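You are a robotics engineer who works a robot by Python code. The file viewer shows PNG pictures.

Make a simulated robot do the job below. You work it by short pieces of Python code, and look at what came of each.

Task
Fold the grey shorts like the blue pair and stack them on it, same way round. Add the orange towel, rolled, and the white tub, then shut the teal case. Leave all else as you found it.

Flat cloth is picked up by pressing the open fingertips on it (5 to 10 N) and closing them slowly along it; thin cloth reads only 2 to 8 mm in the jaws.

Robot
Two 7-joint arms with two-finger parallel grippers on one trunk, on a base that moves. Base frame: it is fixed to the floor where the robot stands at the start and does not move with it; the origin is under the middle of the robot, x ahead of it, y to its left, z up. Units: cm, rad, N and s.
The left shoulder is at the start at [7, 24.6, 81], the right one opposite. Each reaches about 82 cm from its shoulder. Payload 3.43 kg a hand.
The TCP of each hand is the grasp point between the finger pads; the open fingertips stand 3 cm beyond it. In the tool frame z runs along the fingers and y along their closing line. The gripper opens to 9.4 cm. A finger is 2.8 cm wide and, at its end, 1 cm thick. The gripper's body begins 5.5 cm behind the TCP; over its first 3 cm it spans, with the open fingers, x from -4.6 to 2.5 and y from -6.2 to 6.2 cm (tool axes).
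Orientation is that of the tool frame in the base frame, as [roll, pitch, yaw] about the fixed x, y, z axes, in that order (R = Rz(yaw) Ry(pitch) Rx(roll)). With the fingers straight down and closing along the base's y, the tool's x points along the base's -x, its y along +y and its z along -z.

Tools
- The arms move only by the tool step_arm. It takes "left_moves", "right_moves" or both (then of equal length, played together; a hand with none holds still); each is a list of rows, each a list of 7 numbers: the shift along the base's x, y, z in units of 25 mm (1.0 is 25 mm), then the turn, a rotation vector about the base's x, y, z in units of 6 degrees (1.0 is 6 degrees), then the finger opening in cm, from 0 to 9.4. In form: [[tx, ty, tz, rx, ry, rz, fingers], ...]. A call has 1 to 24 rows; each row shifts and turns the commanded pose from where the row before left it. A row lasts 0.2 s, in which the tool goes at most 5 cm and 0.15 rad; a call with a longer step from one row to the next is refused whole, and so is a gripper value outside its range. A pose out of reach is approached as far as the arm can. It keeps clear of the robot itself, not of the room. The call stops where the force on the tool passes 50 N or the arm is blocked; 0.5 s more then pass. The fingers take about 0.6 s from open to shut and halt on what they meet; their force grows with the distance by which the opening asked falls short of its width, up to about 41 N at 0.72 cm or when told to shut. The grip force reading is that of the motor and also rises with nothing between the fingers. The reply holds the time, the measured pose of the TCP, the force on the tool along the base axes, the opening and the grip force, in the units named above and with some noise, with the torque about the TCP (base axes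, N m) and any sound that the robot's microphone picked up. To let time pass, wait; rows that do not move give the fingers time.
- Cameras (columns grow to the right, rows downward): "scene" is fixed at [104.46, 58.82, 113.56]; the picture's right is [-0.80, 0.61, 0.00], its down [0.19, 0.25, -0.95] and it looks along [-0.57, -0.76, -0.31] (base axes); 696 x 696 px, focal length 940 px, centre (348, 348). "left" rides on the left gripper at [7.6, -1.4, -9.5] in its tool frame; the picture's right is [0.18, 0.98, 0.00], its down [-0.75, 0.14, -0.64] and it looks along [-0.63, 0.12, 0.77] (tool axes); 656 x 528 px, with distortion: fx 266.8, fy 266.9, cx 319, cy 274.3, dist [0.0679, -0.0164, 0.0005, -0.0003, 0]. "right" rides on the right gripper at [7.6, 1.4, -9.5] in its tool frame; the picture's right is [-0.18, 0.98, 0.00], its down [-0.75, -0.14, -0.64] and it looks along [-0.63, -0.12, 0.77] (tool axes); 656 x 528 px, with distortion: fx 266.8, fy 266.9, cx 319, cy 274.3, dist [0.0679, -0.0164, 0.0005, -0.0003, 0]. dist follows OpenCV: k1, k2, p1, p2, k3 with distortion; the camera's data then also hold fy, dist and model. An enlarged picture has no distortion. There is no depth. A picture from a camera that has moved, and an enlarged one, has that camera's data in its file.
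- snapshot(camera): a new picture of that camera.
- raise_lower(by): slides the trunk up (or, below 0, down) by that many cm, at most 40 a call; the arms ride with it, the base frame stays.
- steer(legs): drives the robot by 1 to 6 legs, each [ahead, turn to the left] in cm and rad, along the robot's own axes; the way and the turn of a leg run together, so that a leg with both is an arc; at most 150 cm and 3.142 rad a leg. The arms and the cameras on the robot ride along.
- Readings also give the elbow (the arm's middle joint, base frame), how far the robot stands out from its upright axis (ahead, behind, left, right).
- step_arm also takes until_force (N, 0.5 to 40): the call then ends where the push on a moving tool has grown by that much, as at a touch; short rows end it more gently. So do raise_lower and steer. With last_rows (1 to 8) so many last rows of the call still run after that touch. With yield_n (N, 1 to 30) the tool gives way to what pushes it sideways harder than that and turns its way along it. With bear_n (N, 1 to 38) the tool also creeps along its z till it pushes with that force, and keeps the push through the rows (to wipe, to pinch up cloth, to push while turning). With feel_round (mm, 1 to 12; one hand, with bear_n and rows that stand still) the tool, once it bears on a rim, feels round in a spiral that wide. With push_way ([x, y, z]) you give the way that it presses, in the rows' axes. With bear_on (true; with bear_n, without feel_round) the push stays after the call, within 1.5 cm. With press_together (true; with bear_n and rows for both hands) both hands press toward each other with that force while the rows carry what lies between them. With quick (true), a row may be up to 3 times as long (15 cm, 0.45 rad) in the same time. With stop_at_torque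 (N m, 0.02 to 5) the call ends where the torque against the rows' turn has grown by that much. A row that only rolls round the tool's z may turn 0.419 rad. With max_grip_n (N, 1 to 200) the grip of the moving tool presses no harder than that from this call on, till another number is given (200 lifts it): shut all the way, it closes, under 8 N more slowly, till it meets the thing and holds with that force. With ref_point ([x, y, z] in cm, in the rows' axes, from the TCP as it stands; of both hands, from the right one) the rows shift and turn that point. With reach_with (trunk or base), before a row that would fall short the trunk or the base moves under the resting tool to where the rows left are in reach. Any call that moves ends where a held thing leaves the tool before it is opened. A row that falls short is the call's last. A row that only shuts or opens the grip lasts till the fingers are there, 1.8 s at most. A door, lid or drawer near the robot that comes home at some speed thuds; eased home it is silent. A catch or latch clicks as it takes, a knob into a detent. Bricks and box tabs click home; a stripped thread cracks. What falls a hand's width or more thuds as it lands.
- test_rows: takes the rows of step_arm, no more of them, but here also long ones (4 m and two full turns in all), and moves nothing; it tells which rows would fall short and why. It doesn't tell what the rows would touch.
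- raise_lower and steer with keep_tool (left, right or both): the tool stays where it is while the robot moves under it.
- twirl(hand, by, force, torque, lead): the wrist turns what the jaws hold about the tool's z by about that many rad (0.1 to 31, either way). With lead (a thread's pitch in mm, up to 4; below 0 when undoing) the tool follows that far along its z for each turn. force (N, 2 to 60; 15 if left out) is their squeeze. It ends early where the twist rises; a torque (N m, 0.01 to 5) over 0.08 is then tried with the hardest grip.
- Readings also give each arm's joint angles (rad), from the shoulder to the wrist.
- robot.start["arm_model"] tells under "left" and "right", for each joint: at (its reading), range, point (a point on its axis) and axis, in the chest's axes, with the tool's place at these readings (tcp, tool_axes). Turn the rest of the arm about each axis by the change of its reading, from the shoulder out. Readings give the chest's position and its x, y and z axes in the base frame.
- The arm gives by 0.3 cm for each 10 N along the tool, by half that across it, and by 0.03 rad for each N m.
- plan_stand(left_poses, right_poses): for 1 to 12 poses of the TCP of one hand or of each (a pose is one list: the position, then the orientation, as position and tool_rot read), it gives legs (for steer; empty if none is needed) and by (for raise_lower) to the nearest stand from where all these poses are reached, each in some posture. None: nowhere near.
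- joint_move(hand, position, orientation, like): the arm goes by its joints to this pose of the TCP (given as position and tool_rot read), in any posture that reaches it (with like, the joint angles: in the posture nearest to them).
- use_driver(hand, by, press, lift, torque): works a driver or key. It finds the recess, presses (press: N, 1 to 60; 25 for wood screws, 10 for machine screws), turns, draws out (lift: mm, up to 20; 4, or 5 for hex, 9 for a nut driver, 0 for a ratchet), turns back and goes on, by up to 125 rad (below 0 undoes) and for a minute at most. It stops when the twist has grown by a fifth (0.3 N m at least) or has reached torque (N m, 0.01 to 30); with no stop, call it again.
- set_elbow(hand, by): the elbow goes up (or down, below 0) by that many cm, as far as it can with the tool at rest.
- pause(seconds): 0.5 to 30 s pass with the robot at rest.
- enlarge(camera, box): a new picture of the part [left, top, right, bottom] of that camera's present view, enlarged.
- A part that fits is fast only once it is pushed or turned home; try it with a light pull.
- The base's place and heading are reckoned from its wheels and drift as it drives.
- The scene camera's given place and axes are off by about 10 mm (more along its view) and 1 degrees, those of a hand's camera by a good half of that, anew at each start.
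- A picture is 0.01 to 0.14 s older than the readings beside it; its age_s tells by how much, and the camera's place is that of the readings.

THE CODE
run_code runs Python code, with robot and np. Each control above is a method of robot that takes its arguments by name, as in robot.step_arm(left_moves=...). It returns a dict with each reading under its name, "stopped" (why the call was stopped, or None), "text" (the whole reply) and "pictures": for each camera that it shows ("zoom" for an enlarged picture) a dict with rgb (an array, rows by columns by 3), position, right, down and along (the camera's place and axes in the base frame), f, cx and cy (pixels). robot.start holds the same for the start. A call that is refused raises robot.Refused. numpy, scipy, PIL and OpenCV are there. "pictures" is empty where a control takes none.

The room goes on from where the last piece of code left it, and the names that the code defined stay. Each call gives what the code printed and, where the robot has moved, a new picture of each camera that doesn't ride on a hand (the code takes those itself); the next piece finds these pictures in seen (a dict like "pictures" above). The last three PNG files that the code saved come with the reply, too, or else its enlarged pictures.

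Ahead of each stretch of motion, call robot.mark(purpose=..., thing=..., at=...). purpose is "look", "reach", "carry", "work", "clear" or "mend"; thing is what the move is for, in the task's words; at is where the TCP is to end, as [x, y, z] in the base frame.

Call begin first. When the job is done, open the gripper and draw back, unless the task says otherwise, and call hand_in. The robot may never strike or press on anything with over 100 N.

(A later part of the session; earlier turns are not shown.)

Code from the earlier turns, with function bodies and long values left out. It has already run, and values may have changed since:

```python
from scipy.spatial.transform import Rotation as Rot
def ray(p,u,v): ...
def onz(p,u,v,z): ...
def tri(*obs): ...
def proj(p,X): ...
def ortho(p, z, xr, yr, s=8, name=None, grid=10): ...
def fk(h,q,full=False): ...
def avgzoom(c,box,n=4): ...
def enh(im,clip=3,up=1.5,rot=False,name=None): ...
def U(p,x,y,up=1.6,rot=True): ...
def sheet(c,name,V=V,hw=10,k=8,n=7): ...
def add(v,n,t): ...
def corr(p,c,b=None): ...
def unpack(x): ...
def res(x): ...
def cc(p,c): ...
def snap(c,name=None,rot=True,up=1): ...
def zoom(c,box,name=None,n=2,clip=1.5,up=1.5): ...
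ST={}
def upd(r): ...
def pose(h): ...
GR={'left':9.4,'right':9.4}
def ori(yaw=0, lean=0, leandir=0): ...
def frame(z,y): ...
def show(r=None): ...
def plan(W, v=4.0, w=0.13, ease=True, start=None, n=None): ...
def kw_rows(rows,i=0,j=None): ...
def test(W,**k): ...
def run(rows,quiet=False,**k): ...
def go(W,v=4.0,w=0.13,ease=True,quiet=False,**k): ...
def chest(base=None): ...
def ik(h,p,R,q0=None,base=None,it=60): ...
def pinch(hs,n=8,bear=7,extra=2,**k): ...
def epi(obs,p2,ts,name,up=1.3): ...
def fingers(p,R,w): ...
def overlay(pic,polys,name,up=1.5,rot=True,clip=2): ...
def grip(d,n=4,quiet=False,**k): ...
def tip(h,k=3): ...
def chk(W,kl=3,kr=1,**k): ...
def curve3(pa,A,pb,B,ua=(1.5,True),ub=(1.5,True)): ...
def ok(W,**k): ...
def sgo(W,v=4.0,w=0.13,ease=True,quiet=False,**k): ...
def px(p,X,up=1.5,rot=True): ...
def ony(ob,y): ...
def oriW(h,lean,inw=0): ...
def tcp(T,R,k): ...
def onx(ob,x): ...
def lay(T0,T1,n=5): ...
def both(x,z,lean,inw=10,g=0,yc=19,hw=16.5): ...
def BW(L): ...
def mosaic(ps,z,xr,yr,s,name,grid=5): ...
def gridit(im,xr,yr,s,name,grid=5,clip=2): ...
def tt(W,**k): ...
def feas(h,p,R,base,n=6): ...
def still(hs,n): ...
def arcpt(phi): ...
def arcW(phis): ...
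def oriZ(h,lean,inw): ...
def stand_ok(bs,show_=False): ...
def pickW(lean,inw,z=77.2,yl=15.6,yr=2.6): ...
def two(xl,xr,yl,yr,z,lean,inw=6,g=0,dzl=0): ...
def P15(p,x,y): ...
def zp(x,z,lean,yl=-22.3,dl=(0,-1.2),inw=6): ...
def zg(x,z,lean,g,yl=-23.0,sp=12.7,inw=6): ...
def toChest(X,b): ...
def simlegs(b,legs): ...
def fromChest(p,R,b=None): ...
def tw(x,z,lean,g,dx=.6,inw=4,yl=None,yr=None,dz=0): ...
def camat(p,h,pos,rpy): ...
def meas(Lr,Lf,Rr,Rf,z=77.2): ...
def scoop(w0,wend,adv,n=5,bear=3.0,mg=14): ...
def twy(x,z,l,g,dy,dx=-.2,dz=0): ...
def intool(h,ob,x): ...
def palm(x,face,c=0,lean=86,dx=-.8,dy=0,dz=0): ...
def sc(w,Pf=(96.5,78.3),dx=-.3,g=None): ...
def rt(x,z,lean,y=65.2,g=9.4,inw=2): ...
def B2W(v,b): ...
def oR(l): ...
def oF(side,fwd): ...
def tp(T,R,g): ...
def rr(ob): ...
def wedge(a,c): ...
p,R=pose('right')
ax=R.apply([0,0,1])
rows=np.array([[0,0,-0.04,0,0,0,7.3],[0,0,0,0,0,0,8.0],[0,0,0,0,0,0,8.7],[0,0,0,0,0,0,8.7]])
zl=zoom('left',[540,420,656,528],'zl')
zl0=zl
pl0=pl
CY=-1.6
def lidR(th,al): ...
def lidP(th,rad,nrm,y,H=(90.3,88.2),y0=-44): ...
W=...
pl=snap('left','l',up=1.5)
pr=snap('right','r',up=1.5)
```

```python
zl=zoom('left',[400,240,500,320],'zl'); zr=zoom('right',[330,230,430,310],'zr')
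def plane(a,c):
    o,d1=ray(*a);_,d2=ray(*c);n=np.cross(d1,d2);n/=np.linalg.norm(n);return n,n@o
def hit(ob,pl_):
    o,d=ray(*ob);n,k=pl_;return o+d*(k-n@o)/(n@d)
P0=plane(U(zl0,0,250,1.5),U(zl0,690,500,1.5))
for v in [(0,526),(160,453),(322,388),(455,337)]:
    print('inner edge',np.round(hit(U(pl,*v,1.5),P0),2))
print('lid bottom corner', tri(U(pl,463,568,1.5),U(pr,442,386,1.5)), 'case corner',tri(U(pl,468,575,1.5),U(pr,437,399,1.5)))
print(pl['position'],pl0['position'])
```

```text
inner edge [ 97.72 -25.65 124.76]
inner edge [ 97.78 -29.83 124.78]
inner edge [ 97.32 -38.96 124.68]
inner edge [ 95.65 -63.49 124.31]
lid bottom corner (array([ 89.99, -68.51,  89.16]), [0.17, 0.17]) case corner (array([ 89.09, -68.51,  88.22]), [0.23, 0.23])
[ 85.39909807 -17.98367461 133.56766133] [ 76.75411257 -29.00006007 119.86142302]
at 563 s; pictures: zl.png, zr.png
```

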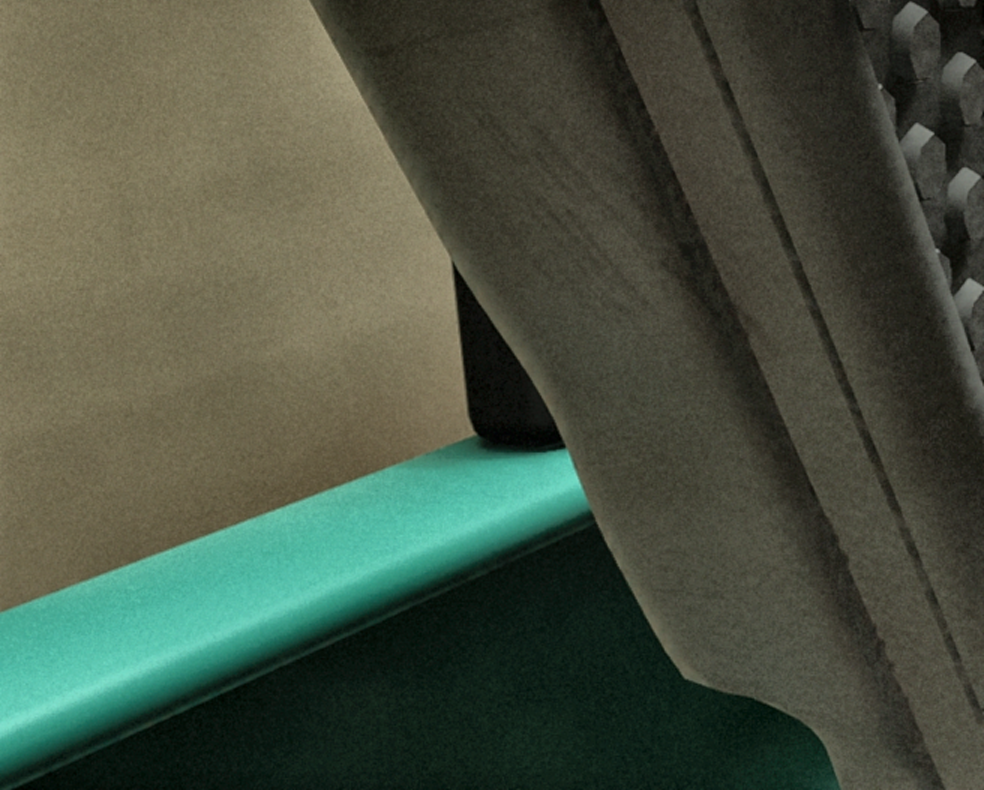

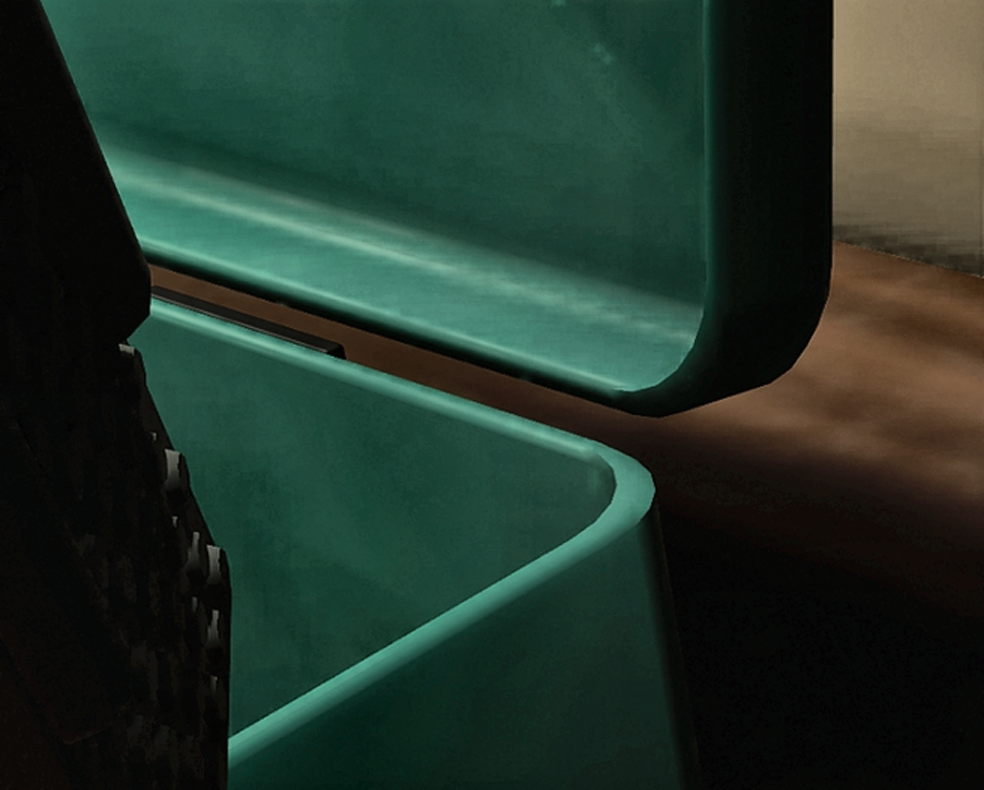

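```python
HH=(90.85,88.1)
def lidc(X,th=100):
    v=Rot.from_euler('z',-CY,degrees=True).apply(np.array(X)-[HH[0],-42,HH[1]]);t=np.radians(th)
    return np.round([v@[-np.cos(t),0,np.sin(t)],v@[np.sin(t),0,np.cos(t)],v[1]-42],2)
LP=lambda th,rad,nrm,y: lidP(th,rad,nrm,y,HH,-42)
print('edge',lidc([97.32,-38.96,124.68]),lidc([97.75,-28,124.77]),lidc([89.99,-68.5,89.16]))
uu=LP(100,1,0,-42)-LP(100,0,0,-42); nn=LP(100,0,1,-42)-LP(100,0,0,-42)
top=(uu,uu@LP(100,37.35,0,-42))
for nm,v in dict(outer=(0,610),outer2=(470,440),inner=(0,725),inner2=(570,480),tabL=(475,438),tabR=(562,447)).items():
    print(nm,lidc(hit(U(zl,*v,1.5),top)))
for nr in (1.2,1.6):
    f=(nn,nn@LP(100,0,nr,-42))
    print(nr,[lidc(hit(U(zl0,*v,1.5),f)) for v in [(60,0),(440,160),(0,230),(660,470)]])
print(lidc(hit(U(zl,453,262,1.5),(nn,nn@LP(100,0,2.3,-42)))))
```

```text
edge [ 37.13  -0.07 -38.78] [ 37.24   0.04 -27.81] [  1.02  -0.3  -68.51]
outer [ 37.35   1.93 -34.67]
outer2 [ 37.35   1.72 -39.94]
inner [ 37.35   0.06 -32.59]
inner2 [ 3.735e+01  3.000e-02 -3.888e+01]
tabL [ 37.35   1.72 -40.02]
tabR [ 37.35   0.76 -39.9 ]
1.2 [array([ 39.58,   1.2 , -42.22]), array([ 39.66,   1.2 , -44.55]), array([ 37.8 ,   1.2 , -41.49]), array([ 37.8 ,   1.2 , -45.78])]
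1.6 [array([ 39.78,   1.6 , -42.47]), array([ 39.87,   1.6 , -44.84]), array([ 37.97,   1.6 , -41.72]), array([ 37.98,   1.6 , -46.09])]
[ 38.85   2.3  -40.78]
at 563 s; pictures: none, as the robot has not moved
```

```python
def sim(al,L,th1=62,cz=120.4):
    q=np.array(ST['left_joint angles']);out=[]
    rad=37.75+3*np.sin(np.radians(al))+1.4*np.cos(np.radians(al))
    seq=[(th,36.94) for th in np.arange(100,th1-1,-4)]+[(th1,x) for x in np.linspace(36.94,36.94-L,10)]+[(th,36.94-L) for th in np.r_[np.arange(th1,0,-3),0]]
    for th,x in seq:
        q,e,el=ik('left',LP(th,rad,1.2,-42.3),lidR(th,al),q,(x,-50.92+(36.94-x)*0.034,-0.034,cz),it=60)
        out.append((th,round(x),round(e,2),np.round(q,2),np.round(el)))
    return out
for o in sim(45,33)[::3]: print(*o)
print(*sim(45,33)[-1])
```

```text
100 37 0.01 [ 2.09  0.31  1.08  0.68  0.42 -1.97 -0.45] [ 70. -21. 133.]
88 37 0.0 [ 2.4   0.68  1.01  1.45  0.08 -1.43 -0.64] [ 63. -11. 137.]
76 37 0.0 [ 2.64  0.95  0.96  1.94 -0.21 -1.13 -0.64] [ 56.  -5. 136.]
64 37 0.0 [ 2.87  1.22  0.86  2.37 -0.55 -0.95 -0.5 ] [ 51.  -0. 132.]
62 30 0.0 [ 2.72  1.1   0.87  2.21 -0.55 -0.86 -0.69] [ 46.  -2. 134.]
62 19 0.0 [ 2.43  0.87  0.98  1.8  -0.4  -0.88 -0.95] [ 42.  -6. 135.]
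62 8 0.01 [ 2.17  0.61  1.09  1.26 -0.23 -1.05 -1.13] [ 38. -12. 134.]
59 4 0.0 [ 2.12  0.59  1.11  1.22 -0.24 -1.   -1.21] [ 35. -12. 133.]
50 4 0.0 [ 2.22  0.79  1.    1.66 -0.51 -0.63 -1.28] [ 31.  -7. 133.]
41 4 0.01 [ 2.33  0.9   0.81  1.97 -0.82 -0.26 -1.3 ] [ 28.  -5. 132.]
32 4 0.01 [ 2.51  0.79  0.44  2.18 -1.04  0.26 -1.42] [ 27.  -6. 136.]
23 4 0.0 [ 2.39  0.71  0.31  2.28 -1.1   0.71 -1.81] [ 30.  -8. 135.]
14 4 0.0 [ 2.09  0.71  0.34  2.25 -1.28  1.04 -2.14] [ 33.  -8. 129.]
5 4 0.0 [ 1.76  0.68  0.42  2.09 -1.52  1.3  -2.37] [ 36.  -9. 122.]
0 4 0.0 [ 1.58  0.64  0.47  1.95 -1.64  1.42 -2.45] [ 36. -10. 118.]
at 563 s; pictures: none, as the robot has not moved
```

```python
b=np.array([0.,0.,0.]); sc0=snap('scene')
print([np.round(onz(sc0,*v,0),0) for v in [(415,310),(622,377),(657,392),(280,331)]])
W={'left':[(LP(100,42.4,-4,-31.5),lidR(93,48),5.5),(LP(100,41.9,1.2,-35),lidR(94,45),5.0)]}
r=sgo(W,v=2.4,w=0.1)
pl=snap('left','l',up=1.5); zl=zoom('left',[240,180,400,340],'zl')
```

```text
[array([-171., -253.,    0.]), array([-170., -138.,    0.]), array([-167., -121.,    0.]), array([-104., -262.,   -0.])]
t=565.4 stop=None base=[36.94, -50.92, -0.034] chest z=120.45
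 left: p=[99.43, -35.23, 129.11] rot=[-3.04, 0.785, 1.616] F=[-0.3, -0.3, 0.8] w=5.05 gf=0.1 q=[2.138, 0.447, 1.042, 0.719, 0.4, -2.0, -0.562] el=[68.7, -17.0, 133.8]
 right: p=[76.05, -86.02, 100.02] rot=[-3.138, 0.438, -2.358] F=[-0.3, -0.6, -0.5] w=8.68 gf=0.1 q=[1.826, 1.772, 1.23, 2.274, -1.161, -1.316, 0.031] el=[39.3, -104.5, 118.7]
 >> left joints allow a turn about the tool's z of: [2.967, -3.665]
at 565 s; pictures: scene, l.png, zl.png
```

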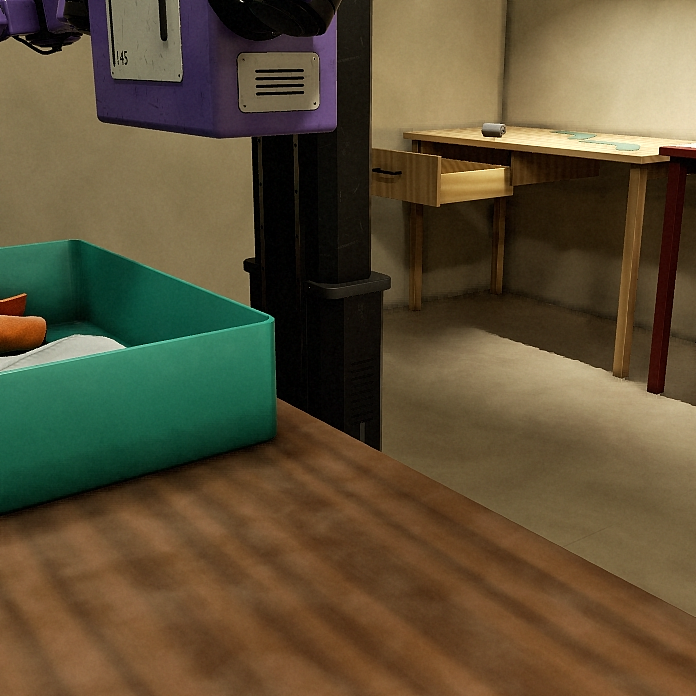

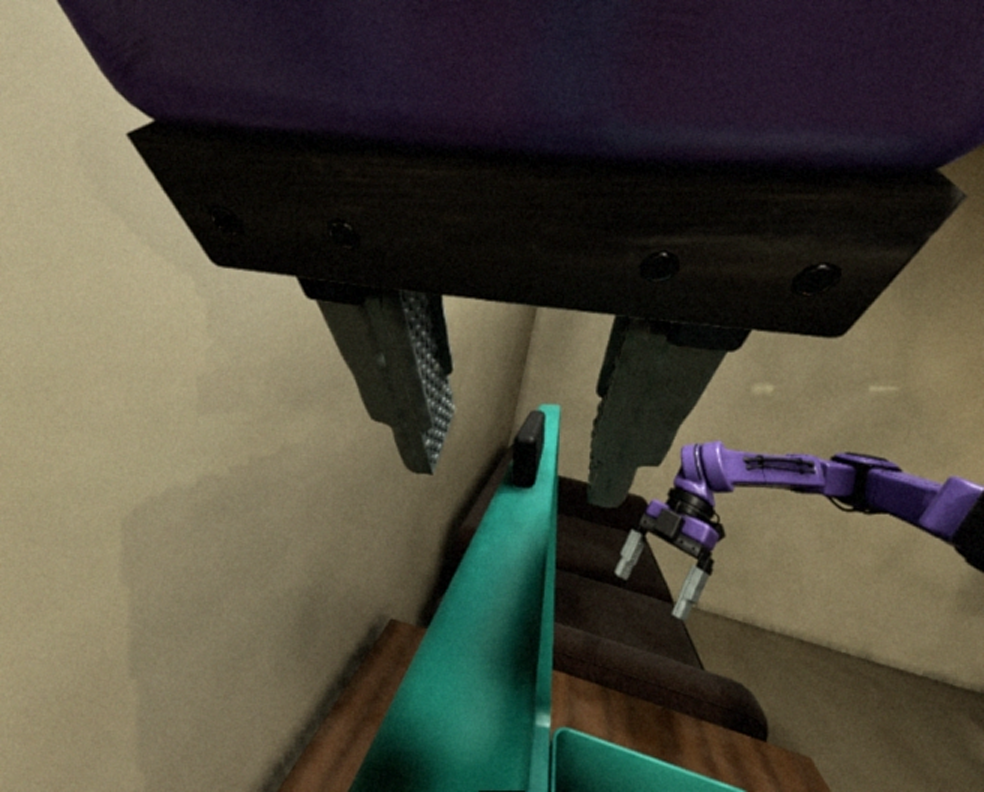

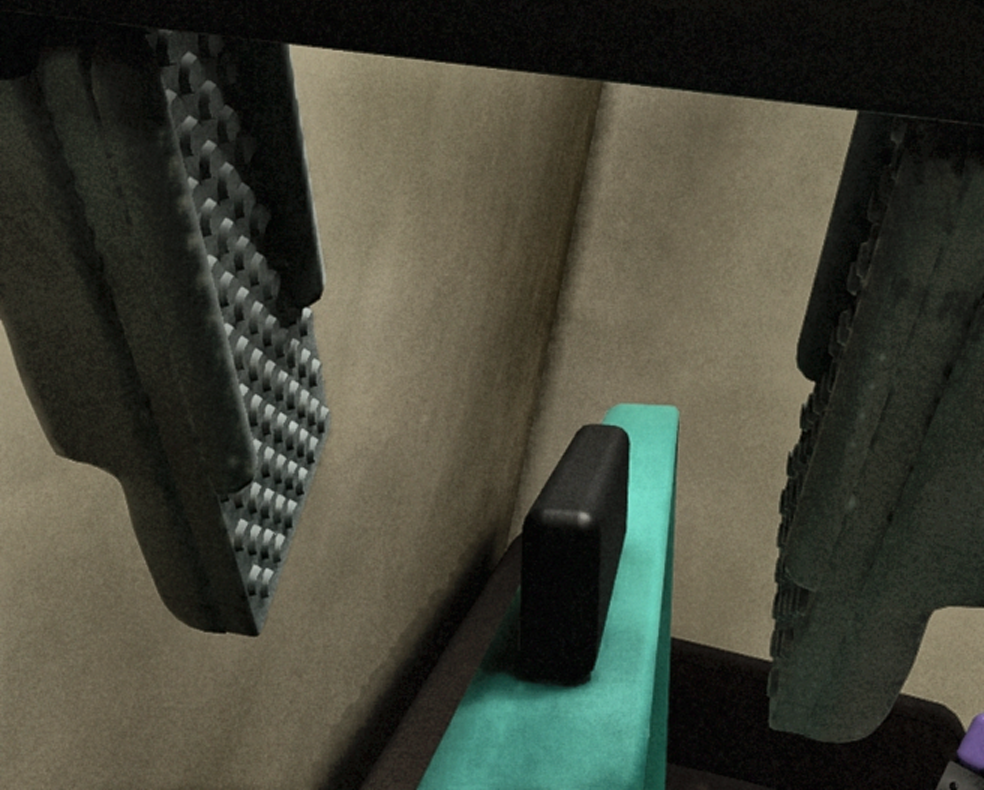

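```python
yy=LP(100,0,0,-41)-LP(100,0,0,-42); f=(yy,yy@LP(100,0,0,-39.9))
for nm,v in dict(bl=(521,678),br=(593,682),tl=(525,515),tr=(600,515)).items(): print(nm,lidc(hit(U(zl,*v,1.5),f)))
print('far top',lidc(hit(U(zl,606,426,1.5),(uu,uu@LP(100,39.4,0,-42)))))
print('wall edges',[lidc(hit(U(pl,*v,1.5),top)) for v in [(352,790),(530,790),(500,492),(551,492)]])
p,R=pose('left'); print('tip corner',lidc(p+R.apply([1.4,0,3])))
```

```text
bl [ 37.41   1.58 -39.9 ]
br [ 37.43   0.67 -39.9 ]
tl [ 39.51   1.6  -39.9 ]
tr [ 39.56   0.66 -39.9 ]
far top [ 39.4    1.08 -48.55]
wall edges [array([ 37.35,   2.25, -28.29]), array([ 3.735e+01, -3.000e-02, -2.866e+01]), array([ 37.35,   1.99, -39.33]), array([ 37.35,  -0.05, -39.81])]
tip corner [ 38.75   1.46 -36.13]
at 565 s; pictures: none, as the robot has not moved
```

```python
RAD=40.95;NR=1.13;YT=-43.0
W={'left':[(LP(100,41.2,NR,-39.5),lidR(96,45),3.6),(LP(100,RAD,NR,YT),lidR(98,45),1.5)]}
r=sgo(W,v=1.6,w=0.1)
F0=np.array(ST['left_ft_force'])
robot.mark(purpose='work',thing='teal case lid',at=[float(v) for v in LP(0,RAD,NR,YT)])
W={'left':[(LP(th,RAD,NR,YT),lidR(min(th,98),45),1.5) for th in (98,96,94)]}
r=sgo(W,v=0.6,w=0.05,until_force=12)
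print(np.array(ST['left_ft_force'])-F0)
pl=snap('left','l',up=1.5); zl=zoom('left',[240,180,400,340],'zl'); pr=snap('right','r',up=1.5)
```

```text
t=567.3 stop=None base=[36.94, -50.92, -0.034] chest z=120.45
 left: p=[99.11, -43.25, 128.28] rot=[-2.951, 0.777, 1.677] F=[0.2, 0.4, 0.2] w=1.55 gf=0.1 q=[2.115, 0.305, 1.04, 0.709, 0.408, -1.904, -0.506] el=[69.8, -21.0, 133.9]
 right: p=[76.01, -86.02, 99.98] rot=[-3.138, 0.438, -2.358] F=[0.1, -0.5, -0.5] w=8.68 gf=0.0 q=[1.824, 1.773, 1.23, 2.276, -1.162, -1.316, 0.031] el=[39.2, -104.5, 118.7]
 >> left joints allow a turn about the tool's z of: [2.793, -3.665]
t=570.0 stop=None base=[36.94, -50.92, -0.034] chest z=120.36
 left: p=[94.85, -43.08, 128.8] rot=[-3.039, 0.78, 1.618] F=[1.0, 0.3, 0.3] w=1.55 gf=0.3 q=[2.258, 0.508, 1.047, 1.119, 0.229, -1.644, -0.569] el=[66.4, -15.3, 136.1]
 right: p=[76.03, -86.01, 99.98] rot=[-3.138, 0.438, -2.358] F=[-0.5, -0.6, -0.5] w=8.68 gf=0.1 q=[1.826, 1.773, 1.232, 2.278, -1.159, -1.318, 0.033] el=[39.2, -104.5, 118.6]
 >> left joints allow a turn about the tool's z of: [3.142, -3.84]
[ 0.8 -0.1  0.1]
at 570 s; pictures: scene, l.png, zl.png, r.png
```

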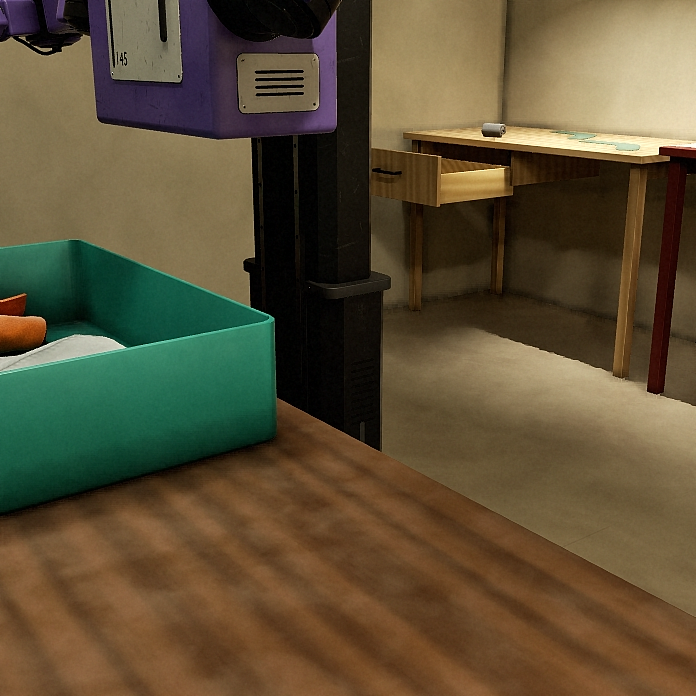

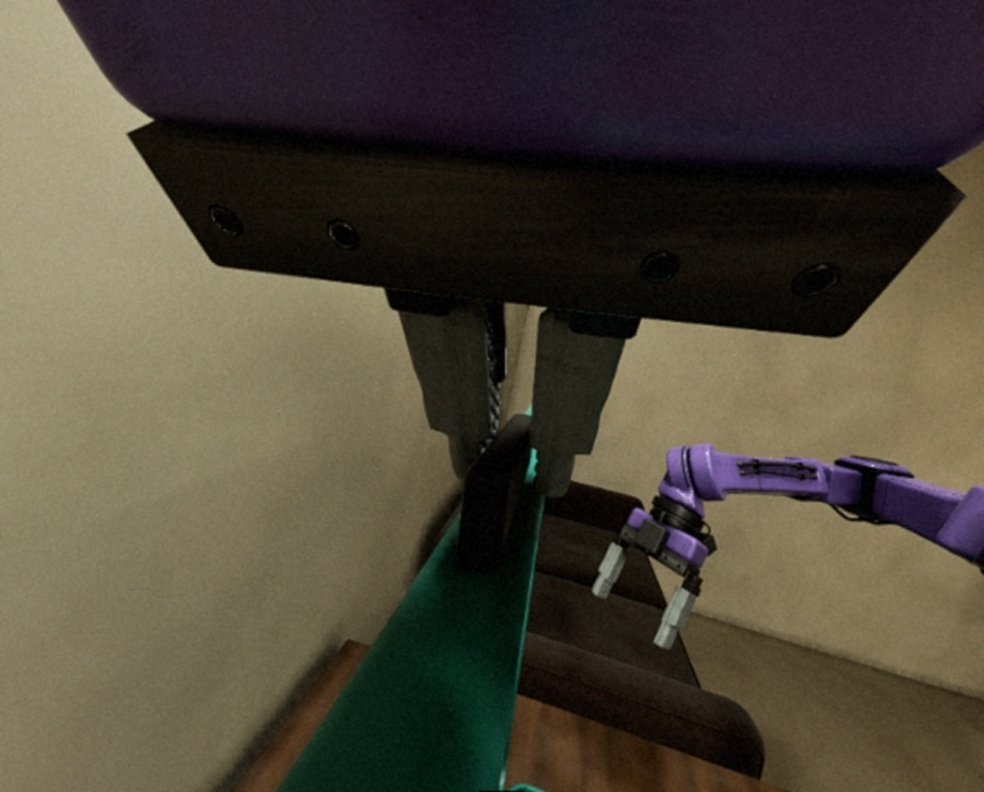

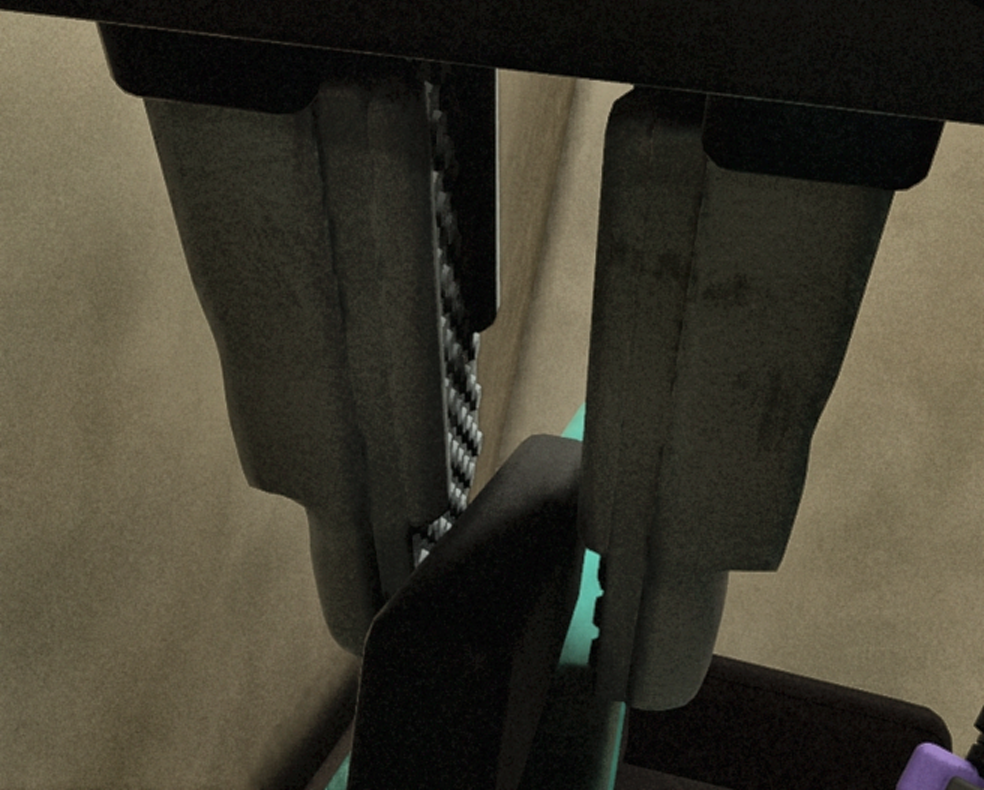

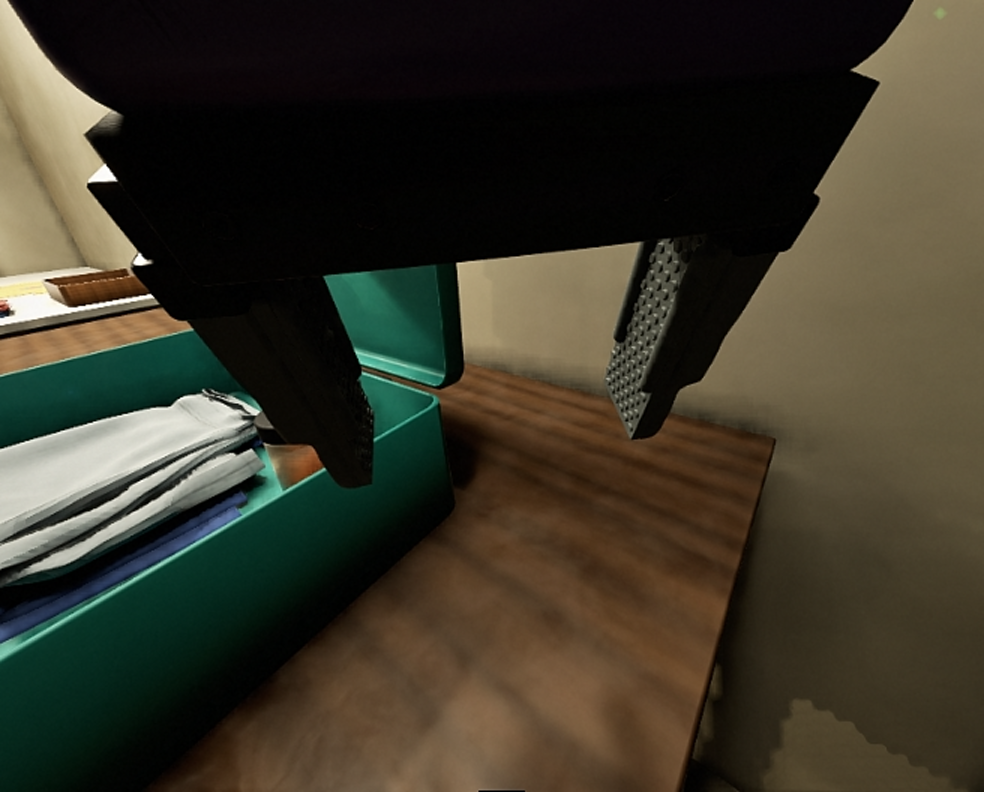

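```python
zA=zl
W={'left':[(LP(th,RAD,NR,YT),lidR(th,45),1.5) for th in np.linspace(90,64,8)]}
r=sgo(W,v=2.2,w=0.08)
print(np.array(ST['left_ft_force'])-F0)
pl=snap('left','l',up=1.5); zl=zoom('left',[240,180,400,340],'zl')
```

```text
t=572.6 stop=None base=[36.94, -50.92, -0.034] chest z=120.42
 left: p=[73.87, -42.55, 125.49] rot=[2.532, 0.686, 1.122] F=[-1.6, -0.3, 1.3] w=1.55 gf=0.4 q=[2.676, 1.225, 1.073, 2.365, -0.616, -0.983, -0.422] el=[52.2, -0.3, 130.7]
 right: p=[76.0, -86.01, 99.99] rot=[-3.138, 0.438, -2.358] F=[-0.7, 0.0, -0.7] w=8.68 gf=0.1 q=[1.826, 1.773, 1.23, 2.276, -1.161, -1.316, 0.031] el=[39.2, -104.5, 118.7]
 >> left joints allow a turn about the tool's z of: [2.793, -3.491]
[-1.8 -0.7  1.1]
at 573 s; pictures: scene, l.png, zl.png
```

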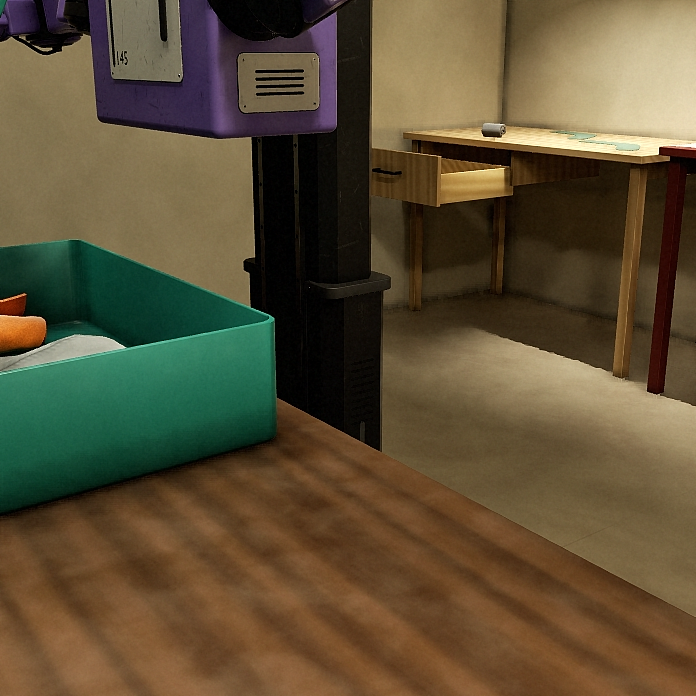

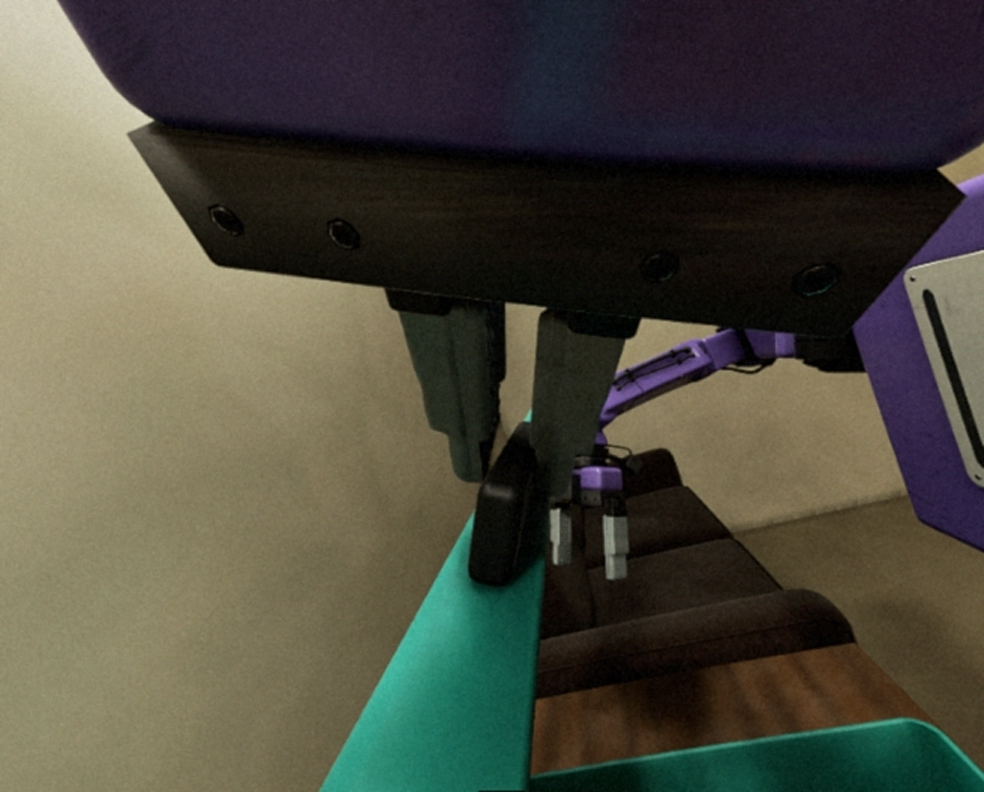

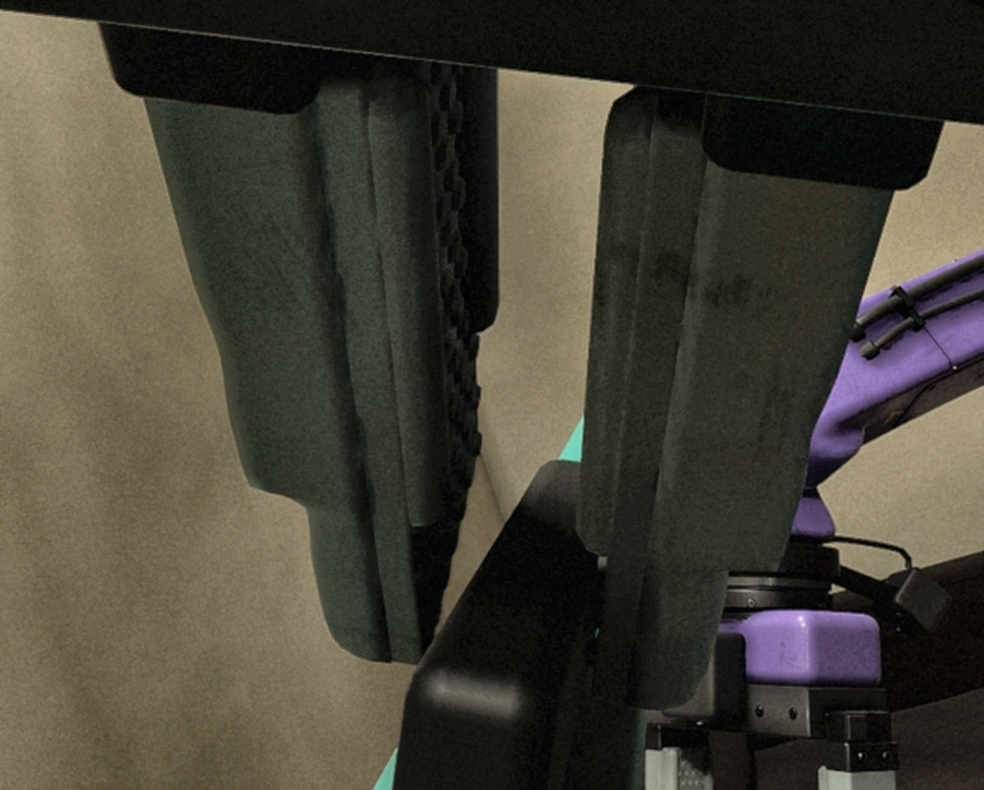

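```python
for nm,z_,pp,th,vs in [('94',zA,None,94,[(372,625),(505,640)]),('64',zl,pl,64,[(410,682),(555,700)])]:
    print(nm,[lidc(hit(U(z_,*v,1.5),f),th) for v in vs])
print('64 root',[lidc(hit(U(pl,*v,1.5),f),64) for v in [(470,578),(508,584),(480,487),(522,490)]])
# near rim of the case in the left picture
print('rim',[np.round(onz(*U(pl,*v,1.5),88),1) for v in [(540,773),(890,722),(940,735),(980,785)]])
```

```text
94 [array([ 39.46,   1.58, -39.9 ]), array([ 39.52,   0.7 , -39.9 ])]
64 [array([ 39.35,   1.28, -39.9 ]), array([ 39.39,   0.32, -39.9 ])]
64 root [array([ 37.35,   1.21, -39.9 ]), array([ 37.39,   0.37, -39.9 ]), array([ 39.37,   1.24, -39.9 ]), array([ 39.47,   0.34, -39.9 ])]
rim [array([ 86. , -69.3,  88. ]), array([ 55.3, -68.1,  88. ]), array([ 53. , -66.4,  88. ]), array([ 53.6, -62.7,  88. ])]
at 573 s; pictures: none, as the robot has not moved
```

```python
r=robot.steer(legs=[[-32,0]],keep_tool='left'); upd(r); show(r)
pl=snap('left','l',up=1.5); zl=zoom('left',[240,180,400,340],'zl'); pr=snap('right','r',up=1.5)
```

```text
t=579.7 stop=None base=[3.95, -49.78, -0.034] chest z=120.46
 left: p=[72.86, -42.58, 125.51] rot=[2.534, 0.688, 1.12] F=[-4.2, 0.0, 2.0] w=1.55 gf=1.0 q=[2.026, 0.45, 1.237, 0.937, -0.211, -1.246, -1.093] el=[37.0, -16.1, 131.6]
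 right: p=[43.01, -84.93, 100.0] rot=[-3.138, 0.44, -2.36] F=[-0.7, -0.1, -0.5] w=8.68 gf=0.1 q=[1.824, 1.773, 1.23, 2.276, -1.162, -1.314, 0.031] el=[6.2, -103.3, 118.7]
at 580 s; pictures: scene, l.png, zl.png, r.png
```

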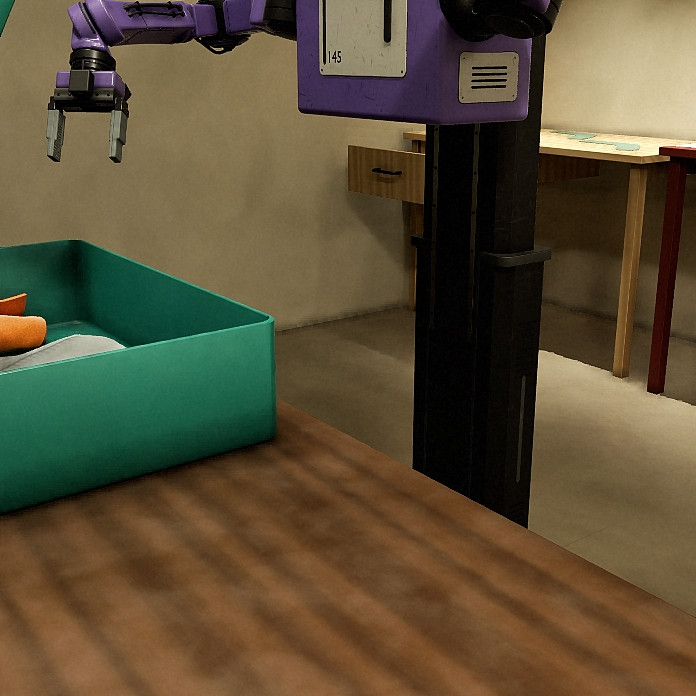

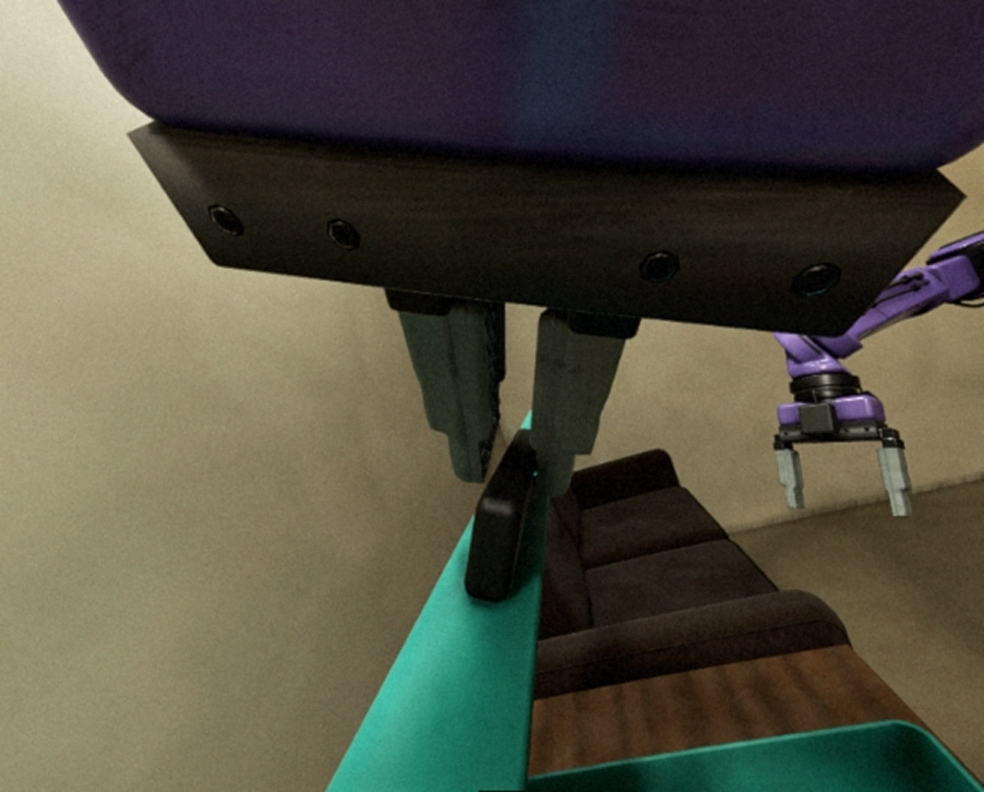

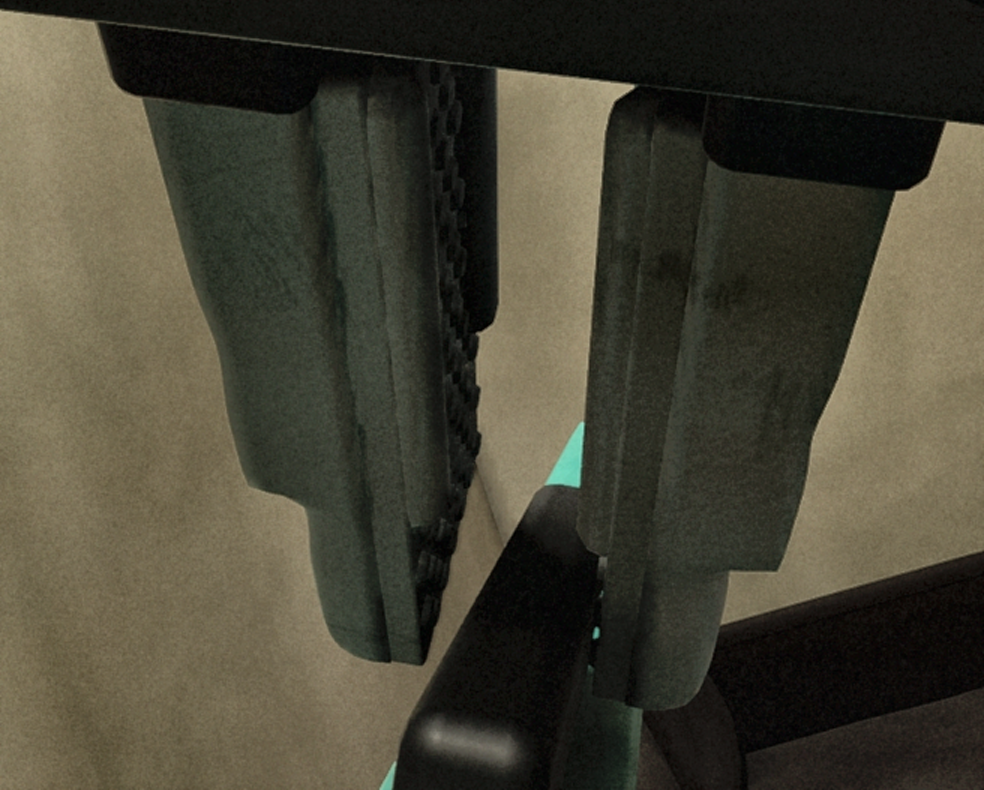

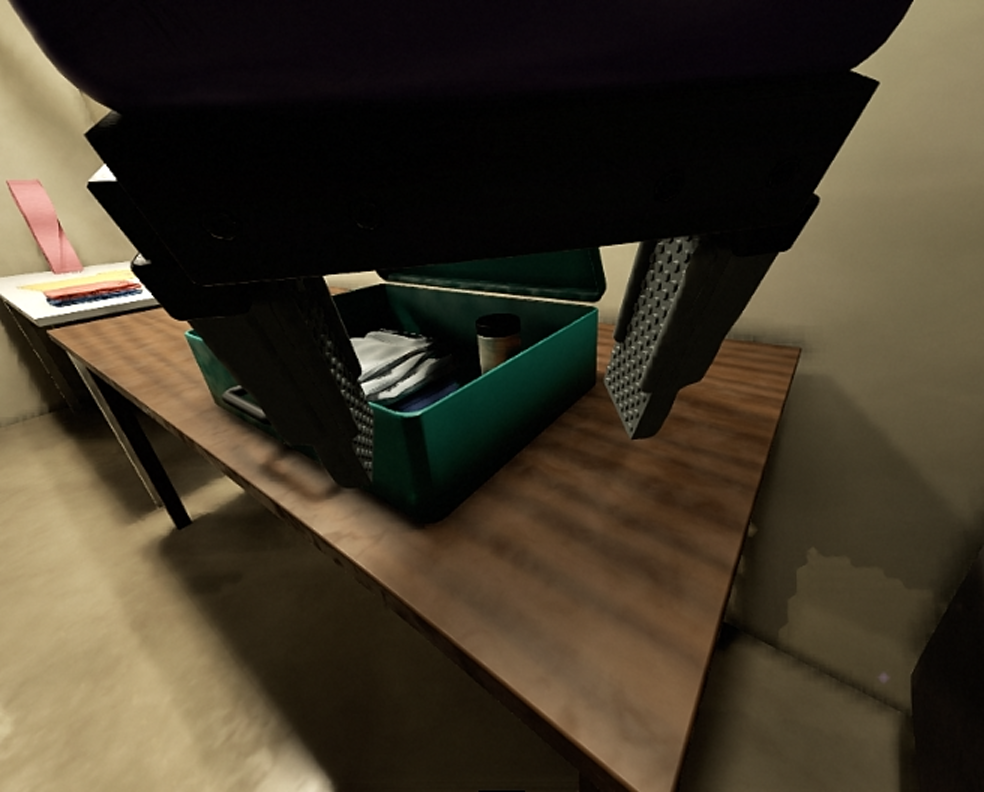

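```python
p,R=pose('left'); print('tcp',lidc(p,62.7))
print([lidc(hit(U(zl,*v,1.5),f),62.7) for v in [(402,732),(545,750)]])
print('root',[lidc(hit(U(pl,*v,1.5),f),62.7) for v in [(467,595),(505,600)]])
print('rim',[np.round(onz(*U(pl,*v,1.5),88),1) for v in [(540,773),(880,723),(930,736),(975,785)]])
print('rim R',[np.round(onz(*U(pr,*v,1.5),88),1) for v in [(412,416),(375,405),(597,309),(186,333)]])
zr=zoom('right',[400,210,560,330],'zr')
for th in (62.7,):
    pass
Wt={'left':[(LP(th,RAD,NR,YT),lidR(th,45),1.5) for th in np.linspace(60,3,16)]}
print(robot.test_rows(**kw_rows(plan(Wt,v=2.2,w=0.08,n=24)))['text'])
```

```text
tcp [ 41.48   1.19 -43.08]
[array([ 39.44,   1.28, -39.9 ]), array([ 39.51,   0.35, -39.9 ])]
root [array([ 37.42,   1.17, -39.9 ]), array([ 37.5 ,   0.34, -39.9 ])]
rim [array([ 84.9, -69.4,  88. ]), array([ 54.9, -68.2,  88. ]), array([ 52.4, -66.5,  88. ]), array([ 52.7, -62.7,  88. ])]
rim R [array([ 53.4, -67.3,  88. ]), array([ 53.2, -62.7,  88. ]), array([ 89.2, -68.7,  88. ]), array([ 54.9, -17.4,  88. ])]
every row is in reach
at 580 s; pictures: scene, zr.png
```

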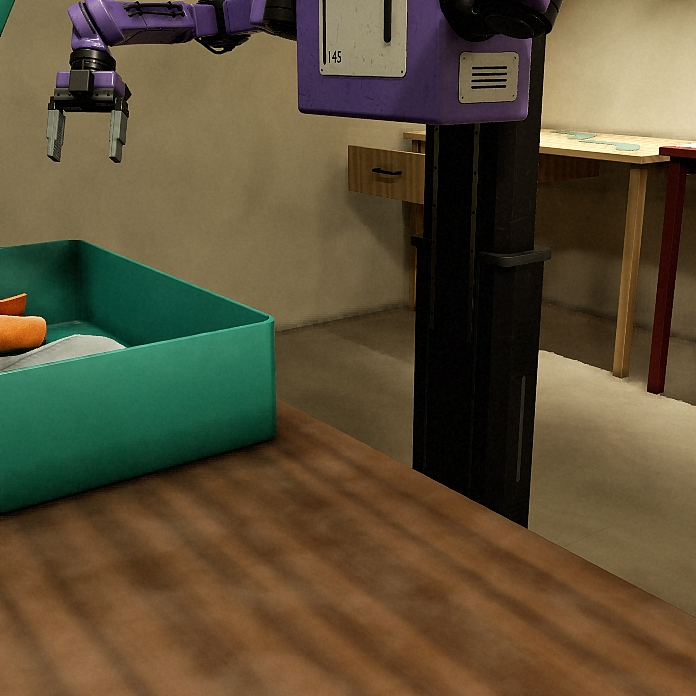

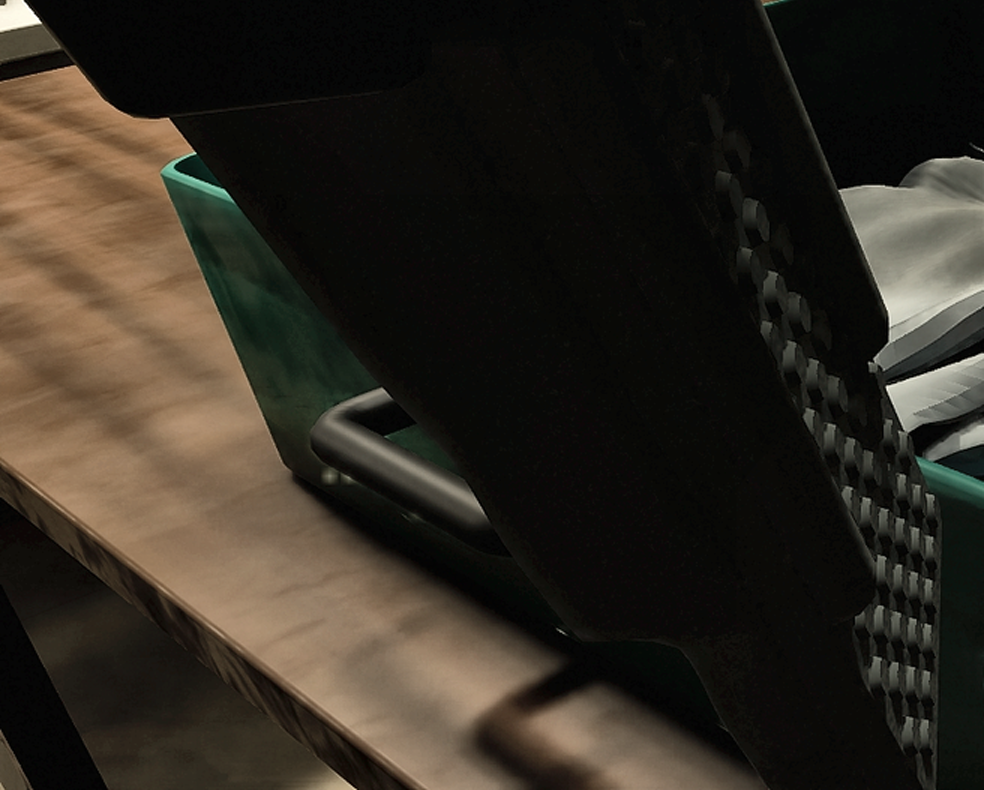

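```python
W={'left':[(LP(th,RAD,NR,YT),lidR(th,45),1.5) for th in np.linspace(60,15,12)]}
r=sgo(W,v=2.2,w=0.08)
pl=snap('left','l',up=1.5); zl=zoom('left',[240,180,400,340],'zl'); pr=snap('right')
print([lidc(hit(U(pl,*v,1.5),f),15) for v in [(470,578),(508,584)]])
```

```text
t=583.6 stop=None base=[3.96, -49.78, -0.034] chest z=120.46
 left: p=[51.56, -41.92, 99.83] rot=[1.761, 0.181, 0.775] F=[-4.1, -1.5, 2.0] w=1.55 gf=1.2 q=[2.171, 0.552, 0.276, 2.258, -1.236, 1.141, -2.086] el=[34.6, -11.6, 132.3]
 right: p=[43.02, -84.96, 99.99] rot=[-3.138, 0.44, -2.36] F=[-0.5, 0.1, -0.7] w=8.68 gf=0.0 q=[1.824, 1.773, 1.23, 2.276, -1.162, -1.314, 0.031] el=[6.2, -103.3, 118.7]
 >> left joints allow a turn about the tool's z of: [1.047, -6.283]
[array([ 37.27,   1.26, -39.9 ]), array([ 37.32,   0.42, -39.9 ])]
at 584 s; pictures: scene, l.png, zl.png
```

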